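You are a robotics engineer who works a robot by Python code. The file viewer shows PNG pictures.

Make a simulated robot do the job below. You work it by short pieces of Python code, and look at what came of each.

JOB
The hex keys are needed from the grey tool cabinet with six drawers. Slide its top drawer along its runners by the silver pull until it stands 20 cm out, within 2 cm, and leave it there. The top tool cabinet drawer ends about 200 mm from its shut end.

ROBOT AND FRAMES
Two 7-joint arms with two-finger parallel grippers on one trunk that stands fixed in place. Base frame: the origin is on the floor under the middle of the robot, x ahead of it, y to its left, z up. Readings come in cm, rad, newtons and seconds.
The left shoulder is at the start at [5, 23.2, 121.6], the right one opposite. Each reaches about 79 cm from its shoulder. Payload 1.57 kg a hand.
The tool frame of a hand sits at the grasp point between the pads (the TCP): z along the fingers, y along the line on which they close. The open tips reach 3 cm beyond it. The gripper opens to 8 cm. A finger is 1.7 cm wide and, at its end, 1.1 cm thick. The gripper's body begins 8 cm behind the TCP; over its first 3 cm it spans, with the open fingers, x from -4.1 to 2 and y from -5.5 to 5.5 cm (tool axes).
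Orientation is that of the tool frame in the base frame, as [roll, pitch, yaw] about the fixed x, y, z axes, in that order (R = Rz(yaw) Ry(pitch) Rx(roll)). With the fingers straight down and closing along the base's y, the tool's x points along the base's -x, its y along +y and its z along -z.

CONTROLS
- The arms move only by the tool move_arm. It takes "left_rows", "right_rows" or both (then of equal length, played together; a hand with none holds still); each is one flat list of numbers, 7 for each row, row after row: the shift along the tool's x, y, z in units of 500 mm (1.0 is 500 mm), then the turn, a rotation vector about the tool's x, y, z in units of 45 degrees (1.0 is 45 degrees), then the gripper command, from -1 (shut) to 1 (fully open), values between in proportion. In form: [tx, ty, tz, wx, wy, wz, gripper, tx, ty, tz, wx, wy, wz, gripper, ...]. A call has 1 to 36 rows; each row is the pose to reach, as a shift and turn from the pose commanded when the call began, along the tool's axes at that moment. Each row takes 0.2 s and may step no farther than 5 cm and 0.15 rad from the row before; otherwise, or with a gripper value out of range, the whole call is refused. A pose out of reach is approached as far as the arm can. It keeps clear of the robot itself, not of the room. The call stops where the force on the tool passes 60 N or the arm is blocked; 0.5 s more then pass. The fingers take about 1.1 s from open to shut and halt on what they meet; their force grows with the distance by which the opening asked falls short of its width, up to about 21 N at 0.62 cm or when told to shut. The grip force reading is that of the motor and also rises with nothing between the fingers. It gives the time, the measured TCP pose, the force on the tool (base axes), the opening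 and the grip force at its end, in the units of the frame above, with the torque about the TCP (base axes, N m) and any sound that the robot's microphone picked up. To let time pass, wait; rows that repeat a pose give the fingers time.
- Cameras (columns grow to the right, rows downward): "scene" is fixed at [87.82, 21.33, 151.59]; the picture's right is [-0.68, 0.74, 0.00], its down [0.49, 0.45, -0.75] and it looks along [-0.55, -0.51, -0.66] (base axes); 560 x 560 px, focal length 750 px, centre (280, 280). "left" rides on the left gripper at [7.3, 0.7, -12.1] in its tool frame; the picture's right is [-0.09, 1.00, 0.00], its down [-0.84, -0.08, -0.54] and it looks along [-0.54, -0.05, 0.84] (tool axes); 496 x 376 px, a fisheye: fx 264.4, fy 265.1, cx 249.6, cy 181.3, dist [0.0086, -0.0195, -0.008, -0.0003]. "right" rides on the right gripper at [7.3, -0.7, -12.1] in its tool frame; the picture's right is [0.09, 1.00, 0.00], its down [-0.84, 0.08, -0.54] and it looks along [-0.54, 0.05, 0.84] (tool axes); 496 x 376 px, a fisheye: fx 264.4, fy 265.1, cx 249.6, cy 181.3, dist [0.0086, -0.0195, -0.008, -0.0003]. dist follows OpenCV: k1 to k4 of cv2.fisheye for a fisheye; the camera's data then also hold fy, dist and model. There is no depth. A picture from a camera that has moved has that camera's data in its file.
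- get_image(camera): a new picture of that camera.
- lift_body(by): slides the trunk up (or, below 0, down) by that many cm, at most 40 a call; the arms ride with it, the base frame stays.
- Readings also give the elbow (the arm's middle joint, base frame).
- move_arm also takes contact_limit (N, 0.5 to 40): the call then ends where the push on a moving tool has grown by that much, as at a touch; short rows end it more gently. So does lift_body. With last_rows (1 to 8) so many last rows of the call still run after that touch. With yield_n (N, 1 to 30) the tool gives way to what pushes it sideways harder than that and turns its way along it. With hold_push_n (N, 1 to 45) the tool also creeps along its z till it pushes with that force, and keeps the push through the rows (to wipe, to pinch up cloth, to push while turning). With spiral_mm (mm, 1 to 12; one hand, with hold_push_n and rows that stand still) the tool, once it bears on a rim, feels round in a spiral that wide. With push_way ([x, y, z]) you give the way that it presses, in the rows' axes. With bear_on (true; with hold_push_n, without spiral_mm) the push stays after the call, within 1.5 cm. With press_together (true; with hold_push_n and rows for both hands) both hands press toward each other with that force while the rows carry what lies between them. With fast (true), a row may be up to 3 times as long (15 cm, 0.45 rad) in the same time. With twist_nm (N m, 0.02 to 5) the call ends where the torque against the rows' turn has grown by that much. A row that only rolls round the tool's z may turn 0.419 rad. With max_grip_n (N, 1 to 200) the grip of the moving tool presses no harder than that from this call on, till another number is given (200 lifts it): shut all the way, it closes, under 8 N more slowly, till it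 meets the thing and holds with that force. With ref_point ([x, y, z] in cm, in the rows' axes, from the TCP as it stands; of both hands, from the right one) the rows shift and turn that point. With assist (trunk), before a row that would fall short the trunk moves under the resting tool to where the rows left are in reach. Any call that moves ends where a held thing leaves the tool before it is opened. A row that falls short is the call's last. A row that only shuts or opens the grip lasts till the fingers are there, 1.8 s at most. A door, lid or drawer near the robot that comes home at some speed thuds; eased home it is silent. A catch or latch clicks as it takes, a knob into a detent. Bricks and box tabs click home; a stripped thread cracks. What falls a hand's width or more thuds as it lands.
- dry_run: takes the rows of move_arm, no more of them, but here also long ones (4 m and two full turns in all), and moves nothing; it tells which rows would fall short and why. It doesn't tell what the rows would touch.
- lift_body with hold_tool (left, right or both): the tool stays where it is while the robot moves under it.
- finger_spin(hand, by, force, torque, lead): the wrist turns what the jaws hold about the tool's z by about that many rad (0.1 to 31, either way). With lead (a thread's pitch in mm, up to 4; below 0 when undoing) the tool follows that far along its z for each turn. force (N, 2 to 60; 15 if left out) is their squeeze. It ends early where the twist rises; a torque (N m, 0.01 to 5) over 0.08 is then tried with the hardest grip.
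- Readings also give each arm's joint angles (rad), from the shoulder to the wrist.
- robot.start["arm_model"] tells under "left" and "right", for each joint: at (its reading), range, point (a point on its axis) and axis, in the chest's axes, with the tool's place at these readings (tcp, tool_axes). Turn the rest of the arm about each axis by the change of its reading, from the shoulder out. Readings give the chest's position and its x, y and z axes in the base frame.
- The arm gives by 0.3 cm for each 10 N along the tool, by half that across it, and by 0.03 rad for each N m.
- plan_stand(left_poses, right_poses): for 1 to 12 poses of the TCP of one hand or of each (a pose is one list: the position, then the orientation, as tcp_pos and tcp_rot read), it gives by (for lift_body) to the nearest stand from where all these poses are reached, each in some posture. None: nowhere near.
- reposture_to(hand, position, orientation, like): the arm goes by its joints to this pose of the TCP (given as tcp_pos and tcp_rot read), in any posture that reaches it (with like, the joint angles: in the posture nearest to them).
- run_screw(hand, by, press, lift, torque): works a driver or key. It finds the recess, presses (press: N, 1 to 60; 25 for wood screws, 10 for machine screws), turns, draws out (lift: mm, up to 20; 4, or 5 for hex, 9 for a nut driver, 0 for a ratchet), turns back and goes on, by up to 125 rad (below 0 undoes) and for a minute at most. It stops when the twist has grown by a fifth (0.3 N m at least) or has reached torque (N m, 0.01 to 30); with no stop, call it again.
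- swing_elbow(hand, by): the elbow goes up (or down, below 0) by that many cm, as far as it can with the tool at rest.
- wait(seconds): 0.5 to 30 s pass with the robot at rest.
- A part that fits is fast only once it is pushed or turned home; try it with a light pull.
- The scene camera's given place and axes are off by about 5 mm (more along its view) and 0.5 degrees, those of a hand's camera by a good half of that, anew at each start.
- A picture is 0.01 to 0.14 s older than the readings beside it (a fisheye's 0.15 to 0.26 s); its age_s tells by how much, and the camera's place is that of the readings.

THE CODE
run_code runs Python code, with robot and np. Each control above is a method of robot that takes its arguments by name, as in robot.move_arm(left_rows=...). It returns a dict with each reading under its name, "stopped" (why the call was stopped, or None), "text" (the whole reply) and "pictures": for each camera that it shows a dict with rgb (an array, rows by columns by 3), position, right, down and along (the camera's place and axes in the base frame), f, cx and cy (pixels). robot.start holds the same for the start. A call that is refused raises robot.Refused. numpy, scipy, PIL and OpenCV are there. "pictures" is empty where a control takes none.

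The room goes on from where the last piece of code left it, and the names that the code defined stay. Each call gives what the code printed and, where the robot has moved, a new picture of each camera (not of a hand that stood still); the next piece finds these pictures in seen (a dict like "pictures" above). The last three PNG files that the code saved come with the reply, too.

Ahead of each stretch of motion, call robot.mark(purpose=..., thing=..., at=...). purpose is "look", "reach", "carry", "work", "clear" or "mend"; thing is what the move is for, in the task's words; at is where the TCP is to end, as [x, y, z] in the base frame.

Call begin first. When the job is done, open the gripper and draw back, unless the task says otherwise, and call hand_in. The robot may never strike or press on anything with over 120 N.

Request:
begin()

```text
The code runs in /workdir/runs/start0.
time: 0.0
left_tcp_pos: [40.99, -0.18, 117.43]
left_tcp_rot: [3.14, -0.002, -3.139]
left_wrist_force: [0.6, 0.1, 0.4]
left_wrist_torque: [-0.01, 0.0, -0.01]
left_grip_width: 8.02
left_gripper_force: 0.0
left_joint angles: [2.058, 0.171, -1.635, 1.438, -1.098, 1.653, -1.869]
left_elbow: [30.98, 26.15, 135.16]
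right_tcp_pos: [37.96, -28.39, 114.7]
right_tcp_rot: [-3.141, -0.002, -3.141]
right_wrist_force: [-0.3, -0.5, 0.6]
right_wrist_torque: [0.0, -0.01, 0.0]
right_grip_width: 8.01
right_gripper_force: 0.0
right_joint angles: [1.623, 1.054, -1.131, 1.934, -1.36, 2.011, -2.208]
right_elbow: [21.11, -47.89, 123.24]
trunk travel left (down, up): [-38.4, 5.8]
chest position: [0.09, 0.08, 121.59]
chest axes: [[1.0, 0.0004, 0.0], [-0.0004, 1.0, 0.0], [0.0, 0.0, 1.0]]
at 0 s; pictures: scene, right, left
```

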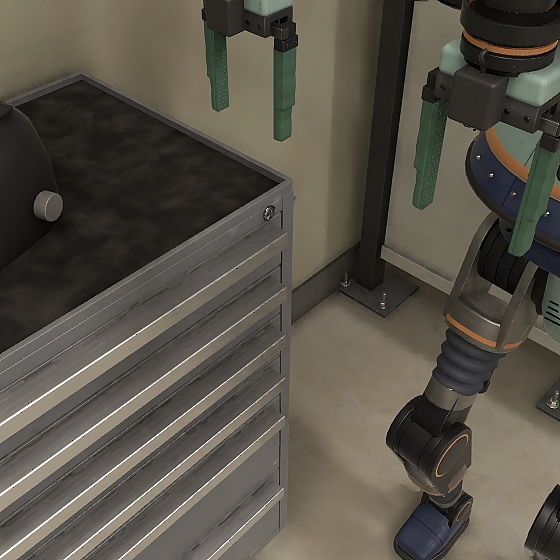

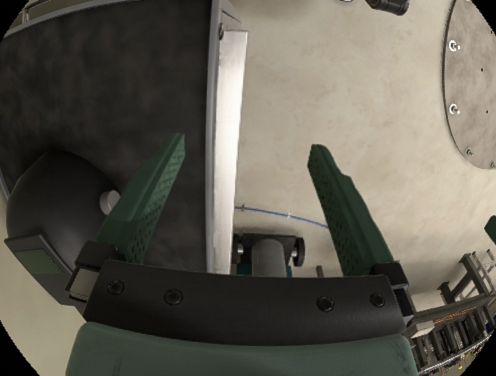

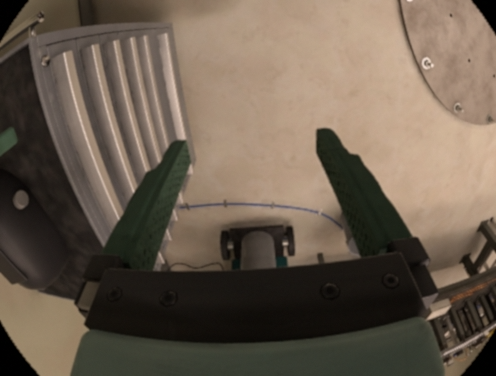

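```python
from PIL import Image
import os
print(os.getcwd())
S=robot.start
print(S.keys())
for k,p in S['pictures'].items():
    print(k,{a:(b if a!='rgb' else b.shape) for a,b in p.items()})
    im=Image.fromarray(p['rgb']); im.resize((im.width*2,im.height*2),Image.LANCZOS).save(f'{k}0.png')
print(S['arm_model'])
```

```text
/workdir/runs/start0
dict_keys(['stopped', 'text', 'time', 'left_tcp_pos', 'left_tcp_rot', 'left_wrist_force', 'left_wrist_torque', 'left_grip_width', 'left_gripper_force', 'left_joint angles', 'left_elbow', 'right_tcp_pos', 'right_tcp_rot', 'right_wrist_force', 'right_wrist_torque', 'right_grip_width', 'right_gripper_force', 'right_joint angles', 'right_elbow', 'trunk travel left (down, up)', 'chest position', 'chest axes', 'pictures', 'arm_model'])
scene {'position': array([ 87.82,  21.33, 151.59]), 'right': array([-0.6759,  0.737 ,  0.    ]), 'down': array([ 0.4875,  0.4471, -0.7499]), 'along': array([-0.5527, -0.5069, -0.6615]), 'f': 750.5, 'cx': 280.0, 'cy': 280.0, 'age_s': 0.119, 'rgb': (560, 560, 3)}
right {'position': array([ 30.57, -29.24, 126.86]), 'right': array([-9.250e-02,  9.958e-01,  2.000e-04]), 'down': array([0.8364, 0.0776, 0.5426]), 'along': array([ 0.5402,  0.0504, -0.84  ]), 'f': 264.4, 'cx': 249.6, 'cy': 181.3, 'fy': 265.1, 'dist': array([ 0.0086, -0.0195, -0.008 , -0.0003]), 'model': 'fisheye', 'age_s': 0.247, 'rgb': (376, 496, 3)}
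left {'position': array([ 33.7 ,   0.42, 129.5 ]), 'right': array([0.0904, 0.9959, 0.    ]), 'down': array([ 0.8369, -0.076 ,  0.542 ]), 'along': array([ 0.5398, -0.049 , -0.8404]), 'f': 264.4, 'cx': 249.6, 'cy': 181.3, 'fy': 265.1, 'dist': array([ 0.0086, -0.0195, -0.008 , -0.0003]), 'model': 'fisheye', 'age_s': 0.225, 'rgb': (376, 496, 3)}
{'left': {'at': [2.05722, 0.17104, -1.63572, 1.43798, -1.09834, 1.65352, -1.8696], 'range': [[-1.15192, 2.96706], [-0.40143, 2.56563], [-2.56563, 2.56563], [0.03491, 2.51327], [-2.86234, 2.86234], [-2.00713, 2.00713], [-3.00197, 3.00197]], 'point': [[5.0, 16.77, 0.0], [5.0, 23.21, 0.0], [12.7, 24.71, 4.07], [31.02, 26.25, 13.61], [35.38, 18.17, 15.27], [41.08, -0.28, 16.88], [41.08, -0.28, 11.38]], 'axis': [[0.0, -1.0, 0.0], [-0.4674, 0.0, 0.884], [-0.8711, -0.1702, -0.4606], [0.4567, 0.0639, -0.8873], [-0.2943, 0.9521, -0.0828], [0.9554, 0.2953, 0.0], [-0.0001, 0.0002, 1.0]], 'slides': [False, False, False, False, False, False, False], 'tcp': [41.08, -0.29, -4.12], 'tool_axes': [[-1.0, -0.0009, -0.0001], [-0.0009, 1.0, -0.0002], [0.0001, -0.0002, -1.0]]}, 'right': {'at': [1.62246, 1.054, -1.13185, 1.93452, -1.35996, 2.00992, -2.20767], 'range': [[-1.15192, 2.96706], [-0.40143, 2.56563], [-2.56563, 2.56563], [0.03491, 2.51327], [-2.86234, 2.86234], [-2.00713, 2.00713], [-3.00197, 3.00197]], 'point': [[5.0, -16.77, 0.0], [5.0, -23.21, 0.0], [9.36, -30.89, 0.23], [21.06, -47.92, 1.68], [27.44, -42.59, 5.94], [37.87, -28.5, 14.19], [37.87, -28.5, 8.69]], 'axis': [[0.0, -1.0, 0.0], [0.0516, 0.0, -0.9987], [0.4934, -0.8694, 0.0255], [-0.4157, -0.21, 0.8849], [0.5386, 0.7272, 0.4256], [-0.8036, 0.5951, 0.0001], [0.0002, 0.0004, -1.0]], 'slides': [False, False, False, False, False, False, False], 'tcp': [37.88, -28.49, -6.81], 'tool_axes':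 [[-1.0, 0.0005, -0.0002], [0.0005, 1.0, 0.0004], [0.0002, 0.0004, -1.0]]}}
at 0 s; pictures: scene0.png, right0.png, left0.png
```

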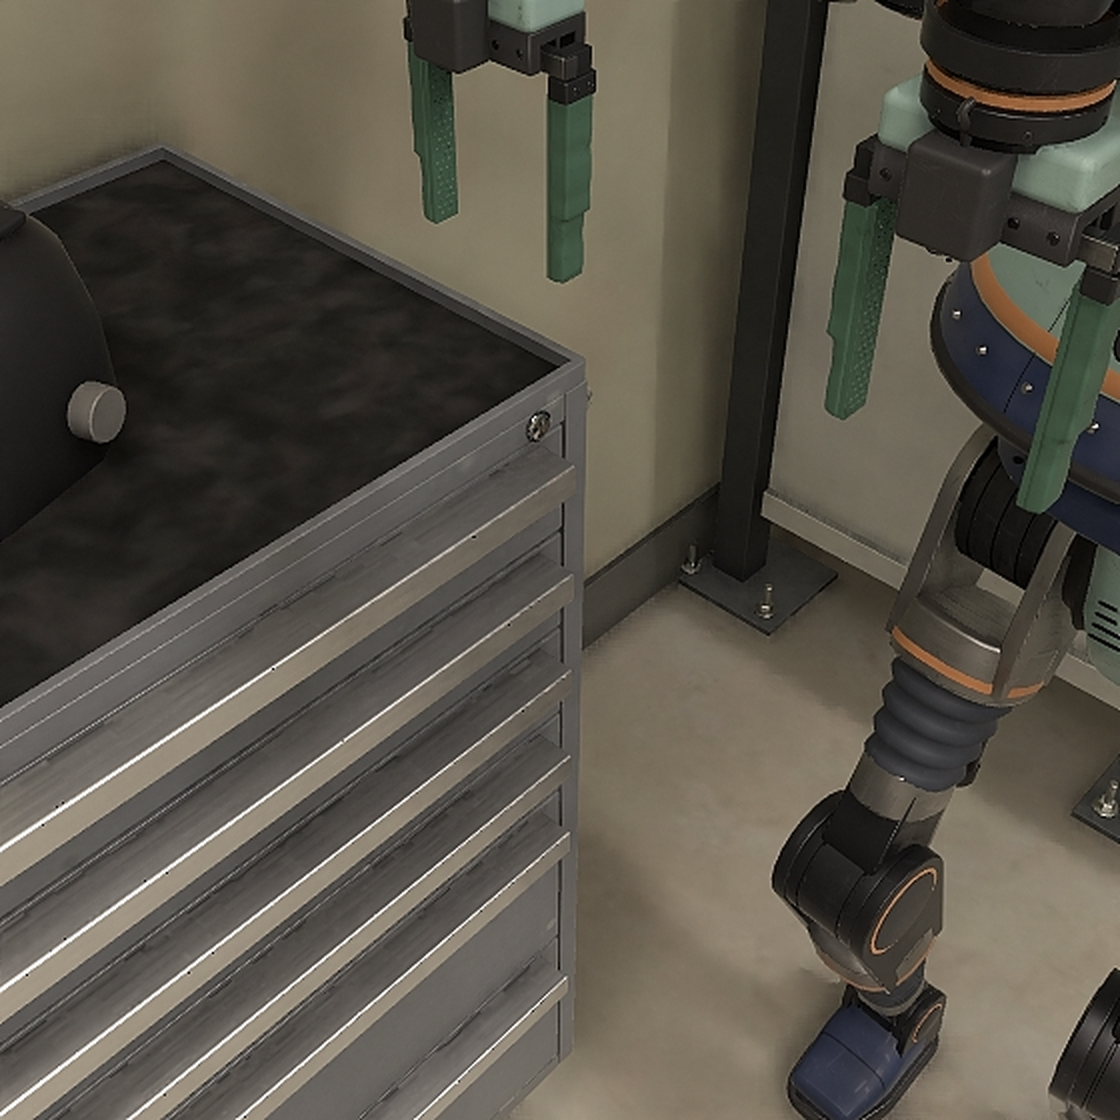

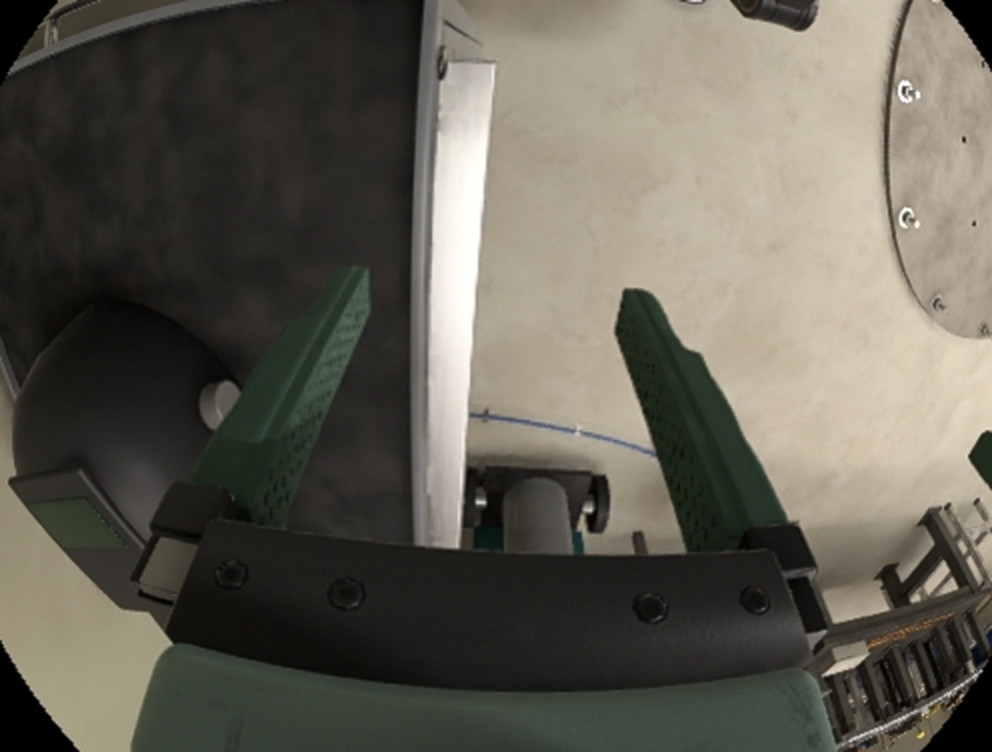

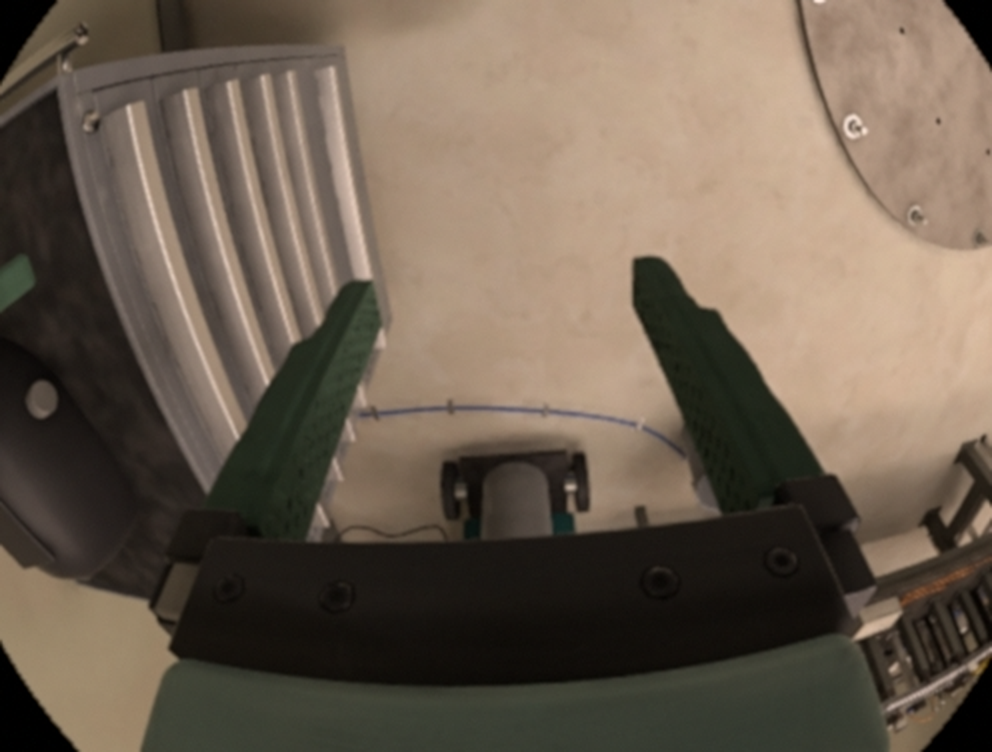

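```python
import cv2
from scipy.spatial.transform import Rotation as Rot
P0=S['pictures']
def crop(p,x0,y0,x1,y1,s,name,gain=1.0,grid=True):
    a=np.clip(p['rgb'][y0:y1,x0:x1].astype(float)*gain,0,255).astype(np.uint8)
    a=cv2.resize(a,None,fx=s,fy=s,interpolation=cv2.INTER_CUBIC)
    if grid:
        for x in range((x0//10+1)*10,x1,10):
            X=int((x-x0+0.5)*s); cv2.line(a,(X,0),(X,8),(255,255,0),1); cv2.putText(a,str(x),(X-12,20),0,0.4,(255,255,0),1)
        for y in range((y0//10+1)*10,y1,10):
            Y=int((y-y0+0.5)*s); cv2.line(a,(0,Y),(8,Y),(255,255,0),1); cv2.putText(a,str(y),(10,Y+4),0,0.4,(255,255,0),1)
    Image.fromarray(a).save(name)
crop(P0['scene'],210,165,310,325,8,'a.png',1.4)
crop(P0['left'],15,10,135,110,9,'b.png',1.3)
crop(P0['right'],190,0,270,80,11,'c.png',1.0)
```

```text
at 0 s; pictures: a.png, b.png, c.png
```

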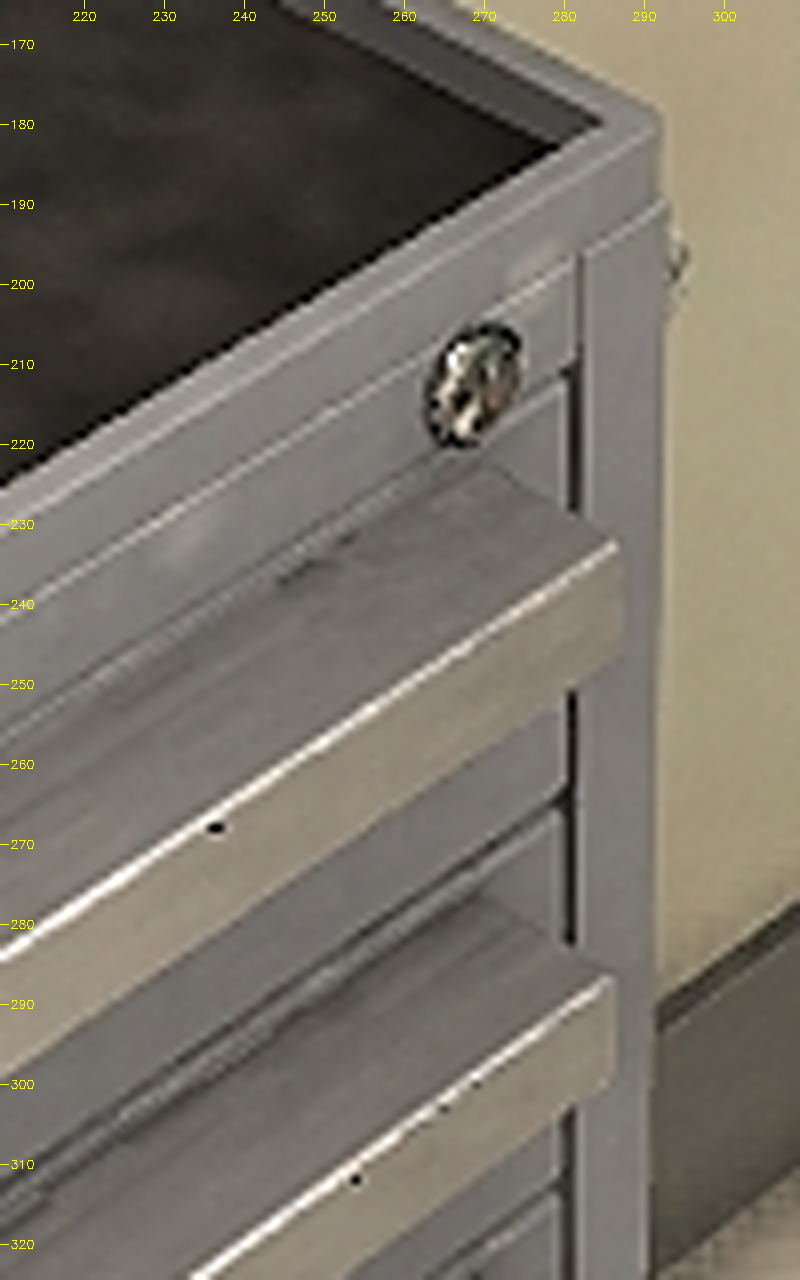

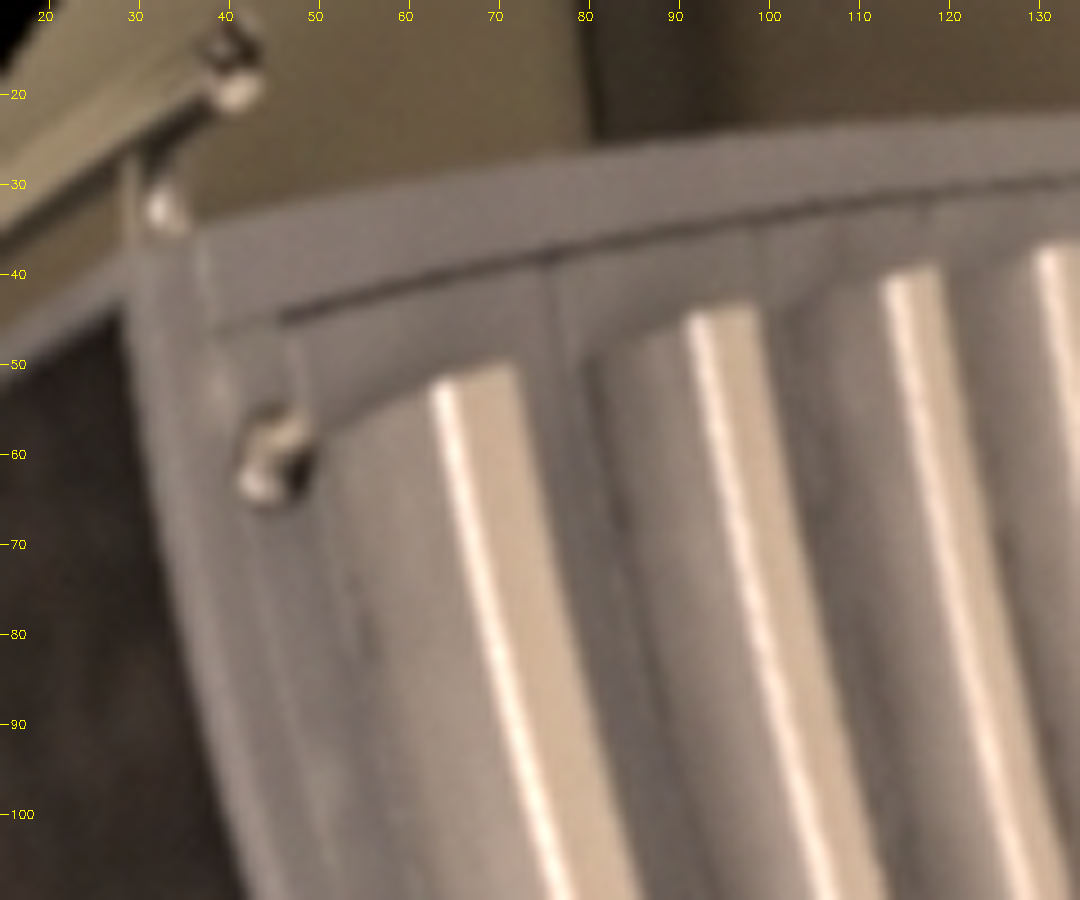

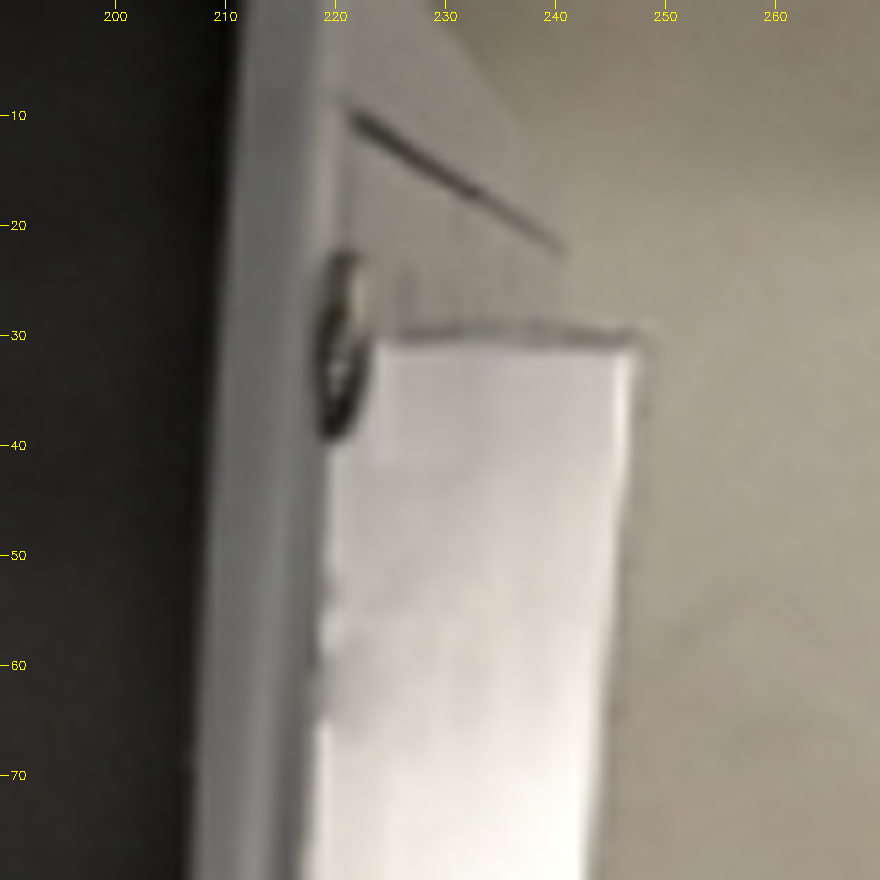

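```python
def ray(p,u,v):
    if p.get('model')=='fisheye':
        K=np.array([[p['f'],0,p['cx']],[0,p['fy'],p['cy']],[0,0,1]])
        x,y=cv2.fisheye.undistortPoints(np.array([[[u,v]]],float),K,np.array(p['dist'],float))[0,0]
    else:
        x=(u-p['cx'])/p['f'];y=(v-p['cy'])/p['f']
    d=x*np.array(p['right'])+y*np.array(p['down'])+np.array(p['along'])
    return np.array(p['position'],float),d/np.linalg.norm(d)
def proj(p,X):
    X=np.atleast_2d(X)-np.array(p['position'])
    c=np.stack([X@p['right'],X@p['down'],X@p['along']],1)
    if p.get('model')=='fisheye':
        r=np.hypot(c[:,0],c[:,1]); th=np.arctan2(r,c[:,2]); k=p['dist']
        td=th*(1+k[0]*th**2+k[1]*th**4+k[2]*th**6+k[3]*th**8)
        return np.stack([p['cx']+p['f']*td*c[:,0]/r,p['cy']+p['fy']*td*c[:,1]/r],1)
    return np.stack([p['cx']+p['f']*c[:,0]/c[:,2],p['cy']+p['f']*c[:,1]/c[:,2]],1)
def tri(obs):
    A=np.zeros((3,3));b=np.zeros(3)
    for p,u,v in obs:
        o,d=ray(p,u,v);M=np.eye(3)-np.outer(d,d);A+=M;b+=M@o
    X=np.linalg.solve(A,b)
    return X.round(2),[ (proj(p,X)[0]-[u,v]).round(1) for p,u,v in obs]
def plane(p,u,v,ax,val):
    o,d=ray(p,u,v);return o+d*(val-o[ax])/d[ax]
s,l,r=P0['scene'],P0['left'],P0['right']
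print('pull top front corner',tri([(s,286.5,232.5),(l,63.3,51.5),(r,247,30.5)]))
print('pull bottom front corner',tri([(s,287,246),(l,71.7,49.5)]))
print('pull back corner',tri([(s,269,222),(l,50,58),(r,221,30.5)]))
print('lock',tri([(s,268.6,212.7),(l,45,60.5),(r,220.5,31)]))
print('2nd pull top front',tri([(s,286,286.5),(l,91.5,44.5)]))
print('2nd pull bottom front',tri([(s,286,299.5),(l,98.3,43)]))
print('gap top',tri([(s,281,210),(l,46,45),(r,221.5,10)]))
print('gap 1/2',tri([(s,280.5,264),(l,75.5,38.3)]))
print('top corner',tri([(s,292,179.5),(l,30,38)]))
# fingertips in scene for calibration
for nm,X in [('Rtip',[37.96,-28.39-4.55,111.7]),('Rtip2',[37.96,-28.39+4.55,111.7]),('L1',[40.99,-.18-4.55,114.43]),('L2',[40.99,-.18+4.55,114.43])]:
    print(nm,proj(s,np.array(X)))
crop(s,0,320,140,560,5,'a.png',1.3)
crop(l,40,100,200,300,5,'b.png',1.3)
crop(r,180,100,280,290,5,'c.png',1.0)
```

```text
pull top front corner (array([ 30.62, -29.63,  92.02]), [array([2., 1.]), array([-0.7,  1.9]), array([-0.6, -1.2])])
pull bottom front corner (array([ 30.41, -29.82,  89.44]), [array([1.4, 1.7]), array([-1.5,  0.7])])
pull back corner (array([ 30.74, -32.79,  92.21]), [array([1.1, 0.8]), array([-0.4,  2. ]), array([ 0., -2.])])
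lock (array([ 30.84, -32.7 ,  93.79]), [array([1.3, 0.9]), array([-0.6,  1.8]), array([-0.2, -1.6])])
2nd pull top front (array([ 30.36, -30.01,  82.2 ]), [array([1.3, 1.3]), array([-1.1,  0.5])])
2nd pull bottom front (array([ 30.39, -29.89,  79.78]), [array([1.6, 1.5]), array([-1.4,  0.6])])
gap top (array([ 28.13, -32.93,  92.6 ]), [array([1.7, 1.2]), array([-0.8,  1.8]), array([-0.4, -1.4])])
gap 1/2 (array([ 27.89, -33.28,  82.81]), [array([1.3, 1.5]), array([-1.3,  0.6])])
top corner (array([ 25.76, -33.33,  96.09]), [array([0.6, 1.1]), array([-0.9,  0.4])])
Rtip [[221.9845343  108.09572681]]
Rtip2 [[284.00523053 137.51384866]]
L1 [[426.69789714 202.03450032]]
L2 [[523.37820149 247.64563823]]
at 0 s; pictures: a.png, b.png, c.png
```

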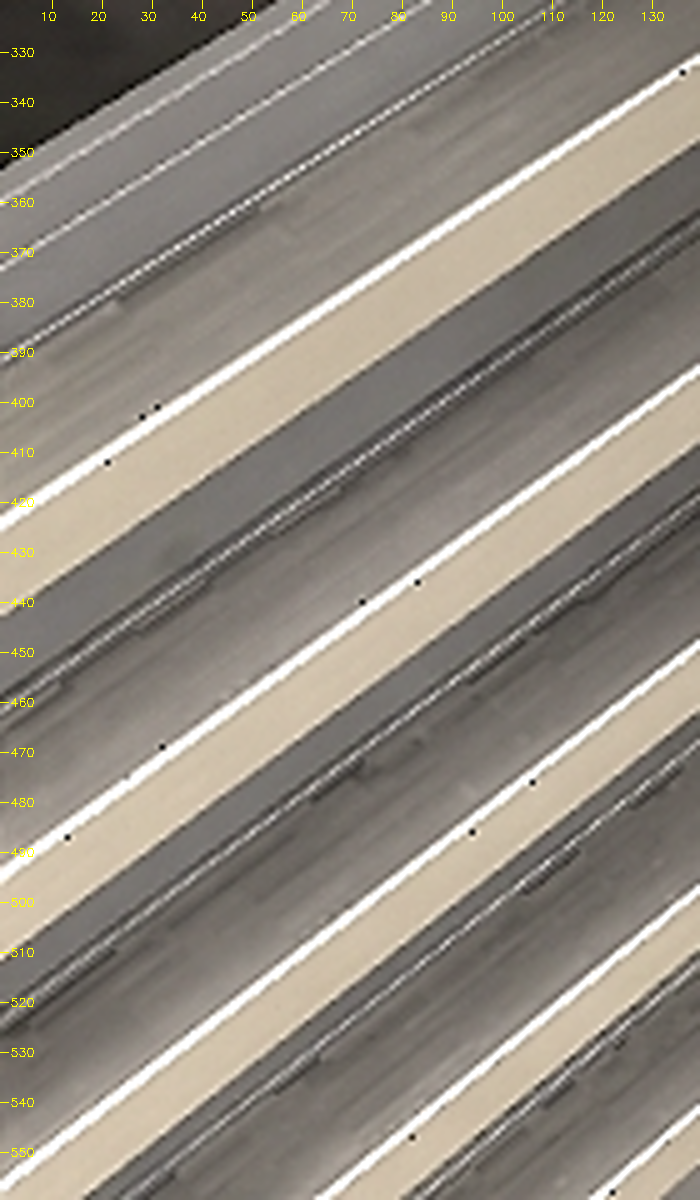

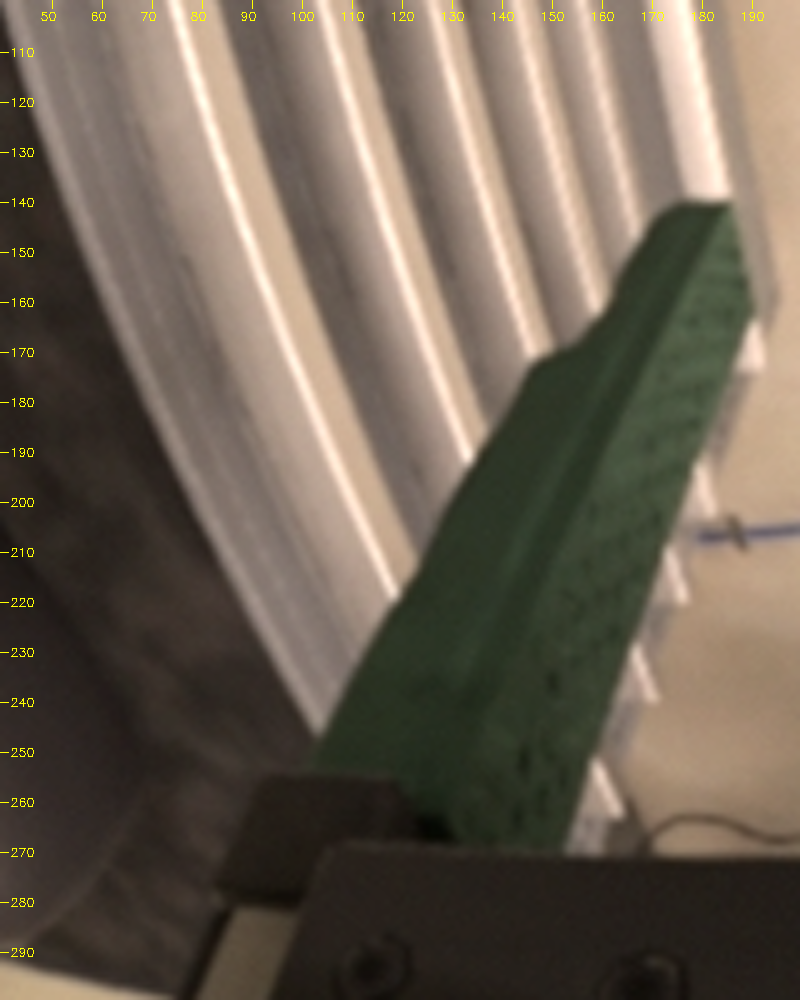

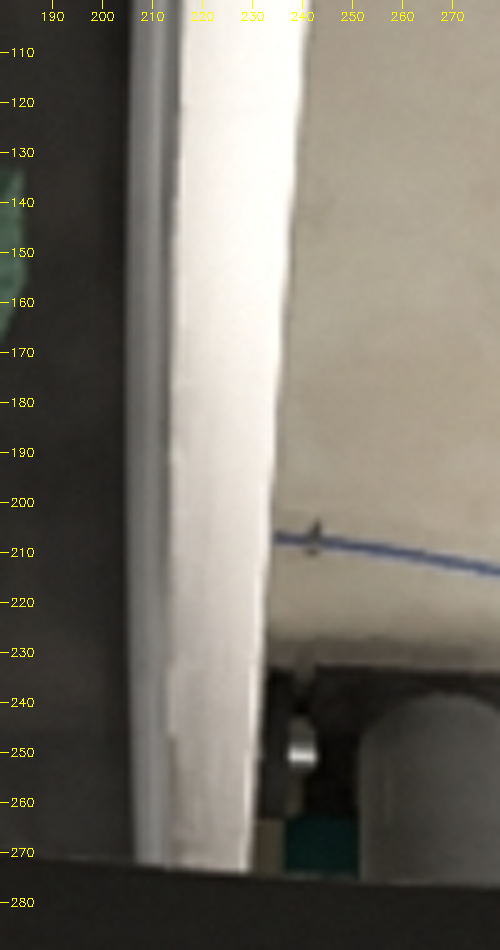

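```python
for u,v in [(247,31),(243,70),(239.5,120),(236,170),(232.5,220),(229,270)]:
    print('r front',plane(r,u,v,2,92.0).round(2))
for u,v in [(219.5,45),(215.5,120),(213.5,170),(213.3,220),(213.5,270)]:
    print('r back',plane(r,u,v,2,92.0).round(2))
for u,v in [(286.5,232.5),(210,284),(139,331.5),(70,377.5),(0,424)]:
    print('s',plane(s,u,v,2,92.0).round(2))
for u,v in [(63.3,51.5),(75,100),(86,140),(102,180),(118.5,218)]:
    print('l',plane(l,u,v,2,92.0).round(2))
for u,v in [(159,251),(163,262),(167,229),(173,209),(179,193),(190,163)]:
    print('far end',plane(l,u,v,1,-29.8).round(2))
```

```text
r front [ 30.83 -29.53  92.  ]
r front [ 36.03 -29.58  92.  ]
r front [ 43.06 -29.48  92.  ]
r front [ 51.14 -29.41  92.  ]
r front [ 61.27 -29.38  92.  ]
r front [ 75.48 -29.42  92.  ]
r back [ 32.92 -32.84  92.  ]
r back [ 43.33 -32.82  92.  ]
r back [ 51.45 -32.87  92.  ]
r back [ 61.62 -32.76  92.  ]
r back [ 75.91 -32.7   92.  ]
s [ 30.62 -29.99  92.  ]
s [ 44.21 -30.    92.  ]
s [ 55.03 -30.05  92.  ]
s [ 64.25 -30.1   92.  ]
s [ 72.5  -30.17  92.  ]
l [ 30.35 -29.42  92.  ]
l [ 39.13 -29.31  92.  ]
l [ 46.61 -29.61  92.  ]
l [ 54.99 -29.38  92.  ]
l [ 64.26 -29.39  92.  ]
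far end [ 85.31 -29.8   81.58]
far end [ 89.46 -29.8   82.12]
far end [ 85.65 -29.8   72.03]
far end [ 85.03 -29.8   62.94]
far end [ 85.13 -29.8   53.61]
far end [ 84.77 -29.8   32.  ]
at 0 s; pictures: none, as the robot has not moved
```

```python
def Rg(yaw):
    R=np.array([[-1,0,0],[0,0,-1],[0,-1,0]],float).T
    return Rot.from_euler('z',yaw,degrees=True).as_matrix()@R
def row(p0,R0,p,R,g):
    t=R0.T@(np.array(p)-p0)/50; w=Rot.from_matrix(R0.T@R).as_rotvec()/(np.pi/4)
    return [*map(float,t),*map(float,w),float(g)]
p0=np.array(S['left_tcp_pos']);R0=Rot.from_euler('xyz',S['left_tcp_rot']).as_matrix()
for x in (42,46,50,55,60):
  for yaw in (0,15,30):
    R=Rg(yaw);e=Rot.from_matrix(R).as_euler('xyz').tolist()
    a=robot.plan_stand(left_poses=[[x,-29.6,90.8]+e,[x,-9.6,90.8]+e,[x,-2,90.8]+e])
    print(x,yaw,a['text'][:300].replace('\n',' | '))
```

```text
42 0 by: -30.0
42 15 by: -20.0
42 30 by: -20.0
46 0 by: -30.0
46 15 by: -30.0
46 30 by: -30.0
50 0 by: -30.0
50 15 by: -30.0
50 30 by: -30.0
55 0 by: None
55 15 by: -30.0
55 30 by: -30.0
60 0 by: None
60 15 by: None
60 30 by: None
at 0 s; pictures: scene
```

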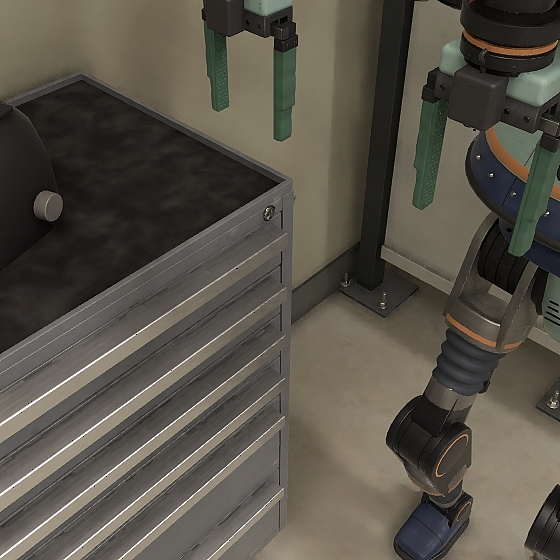

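```python
from scipy.optimize import least_squares
AM=S['arm_model'];C0=np.array(S['chest position'])
def fk(h,q,dz=0):
    m=AM[h];R=np.eye(3);t=np.zeros(3);pts=[]
    for i in range(7):
        p=np.array(m['point'][i]);pts.append(R@p+t+C0+[0,0,dz])
        a=np.array(m['axis'][i]);Ri=Rot.from_rotvec(a/np.linalg.norm(a)*(q[i]-m['at'][i])).as_matrix()
        t=t+R@(p-Ri@p);R=R@Ri
    return R@np.array(m['tcp'])+t+C0+[0,0,dz],R@np.array(m['tool_axes']).T,np.array(pts)
def ik(h,p,R,dz=0,q0=None,mg=0.03):
    m=AM[h];rg=np.array(m['range']);lo,hi=rg[:,0]+mg,rg[:,1]-mg
    q0=np.clip(np.array(m['at'] if q0 is None else q0),lo+1e-4,hi-1e-4)
    def f(q):
        a,b,_=fk(h,q,dz);return np.r_[a-p,30*Rot.from_matrix(b.T@R).as_rotvec(),0.05*(q-q0)]
    o=least_squares(f,q0,bounds=(lo,hi),max_nfev=60)
    return o.x,np.linalg.norm(o.fun[:6])
pr0=np.array(S['right_tcp_pos']);Rr0=Rot.from_euler('xyz',S['right_tcp_rot']).as_matrix()
for h in ('left','right'):
 for x in (40,46,52,58):
  for yaw in (0,20,40):
    R=Rg(yaw);out=[]
    q=None
    for y in (-29.6,-9.6,-4):
        q,e=ik(h,np.array([x,y,90.8]),R,0,q);out.append(round(e,1))
    eul=Rot.from_matrix(R).as_euler('xyz').tolist()
    a=robot.plan_stand(**{h+'_poses':[[x,-29.6,90.8]+eul,[x,-9.6,90.8]+eul,[x,-4,90.8]+eul]})
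    print(h,x,yaw,out,q.round(2),a['text'])
```

```text
left 40 0 [np.float64(4.6), np.float64(2.9), np.float64(2.9)] [ 0.16  0.04 -0.26  1.53 -1.57  1.31 -2.97] by: -30.0
left 40 20 [np.float64(0.0), np.float64(0.0), np.float64(0.0)] [ 1.04  0.58 -1.99  1.66 -1.91 -0.62 -1.79] by: -20.0
left 40 40 [np.float64(0.0), np.float64(0.0), np.float64(0.0)] [ 0.37  0.56 -1.28  1.8  -1.56 -0.36 -2.6 ] by: -30.0
left 46 0 [np.float64(6.6), np.float64(4.1), np.float64(4.0)] [ 0.33  0.02 -0.24  1.33 -1.57  1.32 -2.97] by: -30.0
left 46 20 [np.float64(0.0), np.float64(0.0), np.float64(0.0)] [ 1.19  0.45 -2.13  1.43 -1.91 -0.73 -1.57] by: -30.0
left 46 40 [np.float64(0.0), np.float64(0.0), np.float64(0.0)] [ 0.8   0.53 -1.66  1.63 -1.46 -0.56 -2.34] by: -20.0
left 52 0 [np.float64(9.1), np.float64(6.0), np.float64(5.8)] [ 0.5   0.   -0.24  1.13 -1.57  1.31 -2.97] by: None
left 52 20 [np.float64(2.5), np.float64(0.0), np.float64(0.0)] [ 0.92  0.41 -1.59  1.15 -2.72 -0.6  -0.97] by: -30.0
left 52 40 [np.float64(2.0), np.float64(0.0), np.float64(0.0)] [ 0.84  0.45 -1.59  1.41 -1.68 -0.47 -2.05] by: -30.0
left 58 0 [np.float64(12.0), np.float64(8.5), np.float64(8.2)] [ 0.65 -0.01 -0.25  0.95 -1.57  1.28 -2.97] by: None
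left 58 20 [np.float64(6.1), np.float64(0.0), np.float64(0.0)] [ 1.    0.22 -1.62  0.72 -2.81 -0.8  -0.78] by: None
left 58 40 [np.float64(4.9), np.float64(0.0), np.float64(0.0)] [ 0.96  0.33 -1.68  1.12 -1.87 -0.5  -1.68] by: -30.0
right 40 0 [np.float64(5.1), np.float64(9.2), np.float64(12.5)] [ 1.5  -0.37 -2.53  1.13 -1.45  1.98 -1.77] by: None
right 40 20 [np.float64(5.6), np.float64(7.1), np.float64(10.5)] [ 1.46 -0.37 -2.5   1.24 -1.81  1.98 -1.87] by: None
right 40 40 [np.float64(7.0), np.float64(5.7), np.float64(8.1)] [ 1.42 -0.37 -2.51  1.37 -2.12  1.98 -1.92] by: None
right 46 0 [np.float64(2.9), np.float64(9.3), np.float64(12.8)] [ 1.41 -0.37 -2.53  0.88 -1.66  1.98 -2.02] by: None
right 46 20 [np.float64(2.3), np.float64(5.4), np.float64(9.0)] [ 1.28 -0.37 -2.43  0.87 -2.14  1.98 -2.17] by: None
right 46 40 [np.float64(2.7), np.float64(3.0), np.float64(4.9)] [ 1.21 -0.37 -2.41  0.95 -2.48  1.98 -2.24] by: None
right 52 0 [np.float64(0.0), np.float64(9.2), np.float64(13.1)] [ 1.21 -0.37 -2.31  0.51 -2.17  1.98 -2.34] by: None
right 52 20 [np.float64(0.0), np.float64(3.2), np.float64(7.2)] [ 1.05 -0.37 -2.    0.53 -2.83  1.98 -2.51] by: None
right 52 40 [np.float64(0.0), np.float64(0.0), np.float64(1.6)] [ 1.08 -0.37 -2.18  0.72 -2.83  1.98 -2.46] by: None
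right 58 0 [np.float64(4.0), np.float64(10.8), np.float64(14.2)] [ 1.1  -0.37 -1.83  0.36 -2.83  1.98 -2.56] by: None
right 58 20 [np.float64(0.0), np.float64(5.6), np.float64(8.7)] [ 1.11 -0.37 -1.99  0.52 -2.83  1.97 -2.56] by: None
right 58 40 [np.float64(0.0), np.float64(0.5), np.float64(3.8)] [ 1.11 -0.37 -2.18  0.59 -2.83  1.8  -2.52] by: -20.0
at 0 s; pictures: scene
```

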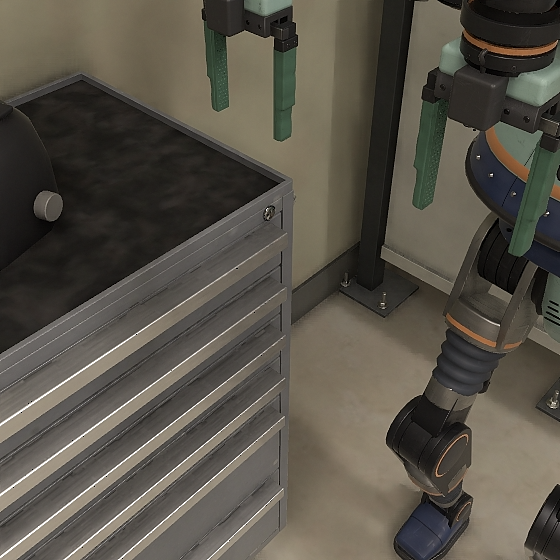

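```python
from scipy.spatial.transform import Slerp
def path_rows(p0,R0,poses):
    out=[]
    for p,R,g in poses: out+=row(p0,R0,p,R,g)
    return out
for x,yaw in [(42,20),(45,25),(47,30),(45,35),(48,25)]:
    R=Rg(yaw);pg=np.array([x,-29.9,90.8]);pre=pg-R[:,2]*10
    sl=Slerp([0,1],Rot.from_matrix([R0,R]))
    poses=[(p0+(pre-p0)*t,sl(t).as_matrix(),1) for t in np.linspace(0,1,17)[1:]]
    poses+=[(pre+(pg-pre)*t,R,1) for t in np.linspace(0,1,5)[1:]]
    poses+=[(pg+np.array([0,26*t,0]),R,1) for t in np.linspace(0,1,11)[1:]]
    a=robot.dry_run(left_rows=path_rows(p0,R0,poses))
    print(x,yaw,a['text'])
    q=None
    for i,(p,Rr,g) in enumerate(poses):
        q,e=ik('left',p,Rr,0,q)
        if i in(7,11,15,19,29):print('   ',i,q.round(2),round(e,1),fk('left',q)[2][3].round(1))
```

```text
42 20 every row is in reach
    7 [ 1.62  0.38 -1.71  1.92 -1.81  0.68 -1.33] 0.0 [ 33.2  32.2 122.7]
    11 [ 1.03  0.35 -1.54  1.83 -2.58  0.42 -1.11] 0.0 [ 29.4  31.4 107. ]
    15 [ 0.52  0.12 -1.31  1.39 -2.83 -0.13 -1.35] 0.0 [20.1 24.9 96.2]
    19 [ 0.66 -0.25 -1.36  0.86 -2.82 -0.27 -1.29] 0.0 [22.6 14.1 99.7]
    29 [ 0.66  0.6  -1.41  1.59 -2.78 -0.37 -1.16] 0.0 [ 20.8  38.3 101.6]
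45 25 every row is in reach
    7 [ 1.62  0.36 -1.72  1.9  -1.87  0.69 -1.26] 0.0 [ 33.3  31.8 122.8]
    11 [ 1.02  0.32 -1.52  1.81 -2.69  0.46 -1.01] 0.0 [ 29.5  30.7 106.6]
    15 [ 0.46  0.06 -1.21  1.34 -2.83 -0.1  -1.43] 0.0 [18.8 23.2 95.5]
    19 [ 0.66 -0.32 -1.27  0.74 -2.81 -0.29 -1.35] 0.0 [ 22.3  12.2 100.3]
    29 [ 0.62  0.55 -1.33  1.54 -2.76 -0.33 -1.2 ] 0.0 [ 20.7  37.1 100.7]
47 30 left hand would fall short: row 20 (row 20: the arm would meet the robot's body; short by 0.7 cm and 0.0 rad; another posture of the arm reaches the last pose; with assist the robot looks for a place from which the rows are in reach)
    7 [ 1.63  0.34 -1.72  1.9  -1.94  0.7  -1.18] 0.0 [ 33.5  31.4 122.9]
    11 [ 1.01  0.29 -1.52  1.8  -2.82  0.52 -0.89] 0.0 [ 29.5  29.9 106.3]
    15 [ 0.38 -0.01 -1.1   1.31 -2.83 -0.07 -1.55] 0.0 [16.8 21.1 94.6]
    19 [ 0.68 -0.37 -1.27  0.65 -2.57 -0.31 -1.57] 0.0 [ 22.3  10.8 101.1]
    29 [ 0.62  0.52 -1.31  1.51 -2.52 -0.29 -1.43] 0.0 [ 20.9  36.2 100.3]
45 35 left hand would fall short: row 20 (row 20: the arm would meet the robot's body; short by 1.1 cm and 0.0 rad; another posture of the arm reaches the last pose; with assist the robot looks for a place from which the rows are in reach)
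    7 [ 1.63  0.33 -1.72  1.96 -2.08  0.76 -1.01] 0.0 [ 33.6  30.9 123. ]
    11 [ 0.57  0.18 -1.15  1.88 -2.83  0.76 -1.34] 0.0 [21.7 26.8 97.4]
    15 [ 0.16 -0.1  -0.96  1.39 -2.83 -0.01 -1.81] 0.0 [10.8 18.8 93. ]
    19 [ 0.51 -0.37 -1.11  0.8  -2.4  -0.23 -2.  ] 0.0 [18.9 10.9 98.6]
    29 [ 0.44  0.51 -1.17  1.63 -2.29 -0.2  -1.8 ] 0.0 [17.2 36.  97.9]
48 25 left hand would fall short: row 20 (row 20: the arm would meet the robot's body; short by 1.1 cm and 0.0 rad; another posture of the arm reaches the last pose; with assist the robot looks for a place from which the rows are in reach)
    7 [ 1.62  0.35 -1.72  1.84 -1.81  0.67 -1.34] 0.0 [ 33.4  31.6 122.8]
    11 [ 1.05  0.31 -1.52  1.72 -2.58  0.41 -1.1 ] 0.0 [ 30.   30.3 107.4]
    15 [ 0.56  0.04 -1.25  1.23 -2.83 -0.16 -1.34] 0.0 [21.3 22.5 96.9]
    19 [ 0.84 -0.37 -1.57  0.54 -2.39 -0.42 -1.39] 0.3 [ 24.9  10.7 103.7]
    29 [ 0.84  0.52 -1.58  1.42 -2.41 -0.44 -1.37] 0.0 [ 24.9  36.2 103.8]
at 0 s; pictures: scene
```

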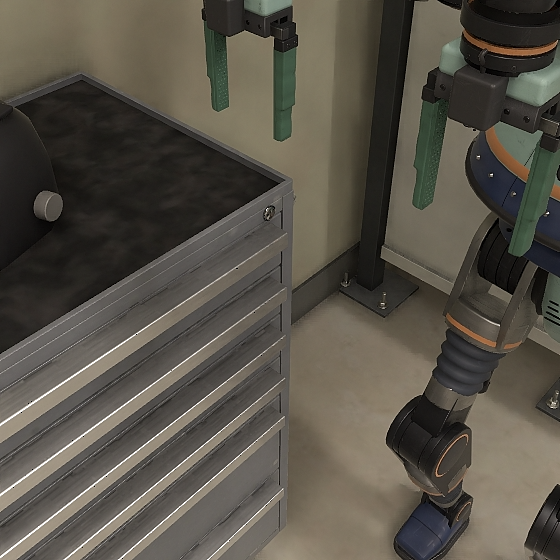

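```python
for x in (40,42,44):
  for yaw in (5,10,15,20):
    R=Rg(yaw);pg=np.array([x,-32.5,90.3]);pre=pg-R[:,2]*12
    sl=Slerp([0,1],Rot.from_matrix([R0,R]))
    poses=[(p0+(pre-p0)*t,sl(t).as_matrix(),1) for t in np.linspace(0,1,17)[1:]]
    poses+=[(pre+(pg-pre)*t,R,1) for t in np.linspace(0,1,7)[1:]]
    poses+=[(pg+np.array([0,32*t,0]),R,1) for t in np.linspace(0,1,13)[1:]]
    a=robot.dry_run(left_rows=path_rows(p0,R0,poses))
    print(x,yaw,a['text'][:220])
```

```text
40 5 left hand would fall short: row 16, 17, 18, 19, 20, 21, 22, 23, 24, 25, 26, 27, 28, 29, 30, 31, 32, 33, 34 (row 16: joint 7 at its end (1 is at the shoulder); short by 1.8 cm and 0.087 rad; another posture of the arm rea
40 10 left hand would fall short: row 22 (row 22: the arm would meet the robot's body; short by 0.9 cm and 0.0 rad; another posture of the arm reaches the last pose; with assist the robot looks for a place from which the rows 
40 15 left hand would fall short: row 22 (row 22: the arm would meet the robot's body; short by 0.8 cm and 0.0 rad; another posture of the arm reaches the last pose; with assist the robot looks for a place from which the rows 
40 20 left hand would fall short: row 22 (row 22: the arm would meet the robot's body; short by 2.0 cm and 0.0 rad; another posture of the arm reaches the last pose; with assist the robot looks for a place from which the rows 
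42 5 left hand would fall short: row 16, 17, 18, 19, 20, 21, 22, 23, 24, 25, 26, 27, 28, 29, 30, 31, 32, 33, 34 (row 16: joint 7 at its end (1 is at the shoulder); short by 2.2 cm and 0.105 rad; another posture of the arm rea
42 10 left hand would fall short: row 22 (row 22: the arm would meet the robot's body; short by 2.0 cm and 0.0 rad; another posture of the arm reaches the last pose; with assist the robot looks for a place from which the rows 
42 15 left hand would fall short: row 22 (row 22: the arm would meet the robot's body; short by 1.4 cm and 0.0 rad; another posture of the arm reaches the last pose; with assist the robot looks for a place from which the rows 
42 20 left hand would fall short: row 22 (row 22: the arm would meet the robot's body; short by 1.6 cm and 0.0 rad; another posture of the arm reaches the last pose; with assist the robot looks for a place from which the rows 
44 5 left hand would fall short: row 15, 16, 17, 18, 19, 20, 21, 22, 23, 24, 25, 26, 27, 28, 29, 30, 31, 32, 33, 34 (row 15: joint 7 at its end (1 is at the shoulder); short by 0.4 cm and 0.017 rad; another posture of the arm
44 10 left hand would fall short: row 21, 22, 23 (row 21: the arm would meet the robot's body; short by 1.1 cm and 0.0 rad; another posture of the arm reaches the last pose; with assist the robot looks for a place from which t
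44 15 left hand would fall short: row 22 (row 22: the arm would meet the robot's body; short by 2.3 cm and 0.0 rad; another posture of the arm reaches the last pose; with assist the robot looks for a place from which the rows 
44 20 left hand would fall short: row 21, 22 (row 21: the arm would meet the robot's body; short by 0.6 cm and 0.0 rad; another posture of the arm reaches the last pose; with assist the robot looks for a place from which the r
at 0 s; pictures: scene
```

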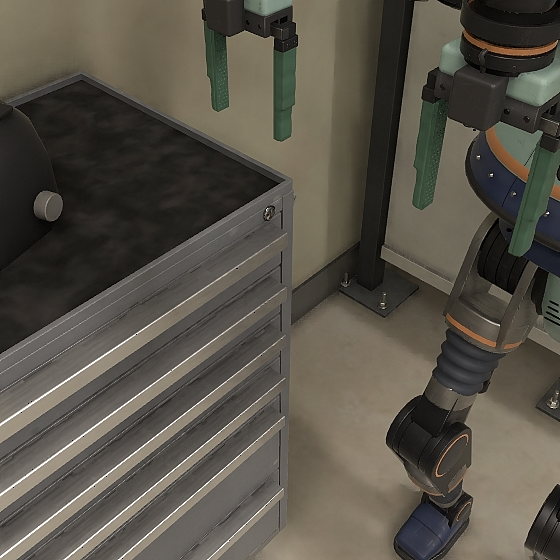

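```python
for dz in (0,8):
 for x in ((41,42) if dz==0 else (44,46,48)):
  for yaw in (15,20,25):
    R=Rg(yaw);pg=np.array([x,-30.6 if dz==0 else -31.5,90.5+dz]);pre=pg-R[:,2]*11
    sl=Slerp([0,1],Rot.from_matrix([R0,R]))
    poses=[(p0+(pre-p0)*t,sl(t).as_matrix(),1) for t in np.linspace(0,1,17)[1:]]
    poses+=[(pre+(pg-pre)*t,R,1) for t in np.linspace(0,1,7)[1:]]
    poses+=[(pg+np.array([0,32*t,0]),R,1) for t in np.linspace(0,1,13)[1:]]
    a=robot.dry_run(left_rows=path_rows(p0,R0,poses))
    print(dz,x,yaw,a['text'][:180])
```

```text
0 41 15 every row is in reach
0 41 20 every row is in reach
0 41 25 every row is in reach
0 42 15 every row is in reach
0 42 20 every row is in reach
0 42 25 every row is in reach
8 44 15 every row is in reach
8 44 20 every row is in reach
8 44 25 every row is in reach
8 46 15 every row is in reach
8 46 20 every row is in reach
8 46 25 every row is in reach
8 48 15 every row is in reach
8 48 20 every row is in reach
8 48 25 every row is in reach
at 0 s; pictures: scene
```

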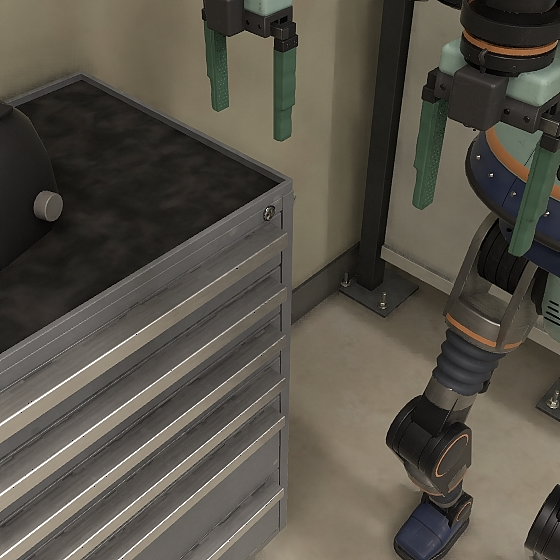

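```python
RG=Rg(18);pg=np.array([42,-29.2,90.75]);pre=pg-RG[:,2]*8
sl=Slerp([0,1],Rot.from_matrix([R0,RG]))
ss=lambda t:3*t*t-2*t**3
poses=[(p0+(pre-p0)*ss(t),sl(ss(t)).as_matrix(),1-0.5*ss(t)) for t in np.linspace(0,1,19)[1:]]
rows=path_rows(p0,R0,poses)
d=robot.dry_run(left_rows=rows+path_rows(p0,R0,[(pre+(pg-pre)*t,RG,.5) for t in (.3,.6,1,1.1)]+[(pg+[0,y,0],RG,.5) for y in range(3,31,3)]));print(d['text'])
if 'every row' in d['text']:
    robot.mark(purpose='reach',thing='silver pull of the top drawer',at=pg.tolist())
    a=robot.move_arm(left_rows=rows);print(a['text'])
```

```text
every row is in reach
time: 4.1
left_tcp_pos: [39.6, -21.59, 90.76]
left_tcp_rot: [-1.568, 0.005, -2.831]
left_wrist_force: [-0.5, 0.5, 1.3]
left_wrist_torque: [-0.01, 0.01, -0.03]
left_grip_width: 5.92
left_gripper_force: 0.0
left_joint angles: [0.658, 0.091, -1.45, 1.29, -2.534, -0.223, -1.501]
left_elbow: [23.15, 23.82, 98.31]
right_tcp_pos: [37.96, -28.39, 114.66]
right_tcp_rot: [-3.141, -0.002, -3.141]
right_wrist_force: [0.3, -0.4, 0.3]
right_wrist_torque: [-0.03, 0.01, 0.01]
right_grip_width: 8.01
right_gripper_force: 0.1
right_joint angles: [1.621, 1.054, -1.133, 1.934, -1.361, 2.009, -2.208]
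right_elbow: [21.07, -47.93, 123.03]
left joints allow a turn about the tool's z of: [1.745, -4.887]
trunk travel left (down, up): [-38.4, 5.8]
chest position: [0.09, 0.08, 121.58]
chest axes: [[1.0, 0.0, 0.0], [0.0, 1.0, 0.0], [0.0, 0.0, 1.0]]
at 4 s; pictures: scene, left
```

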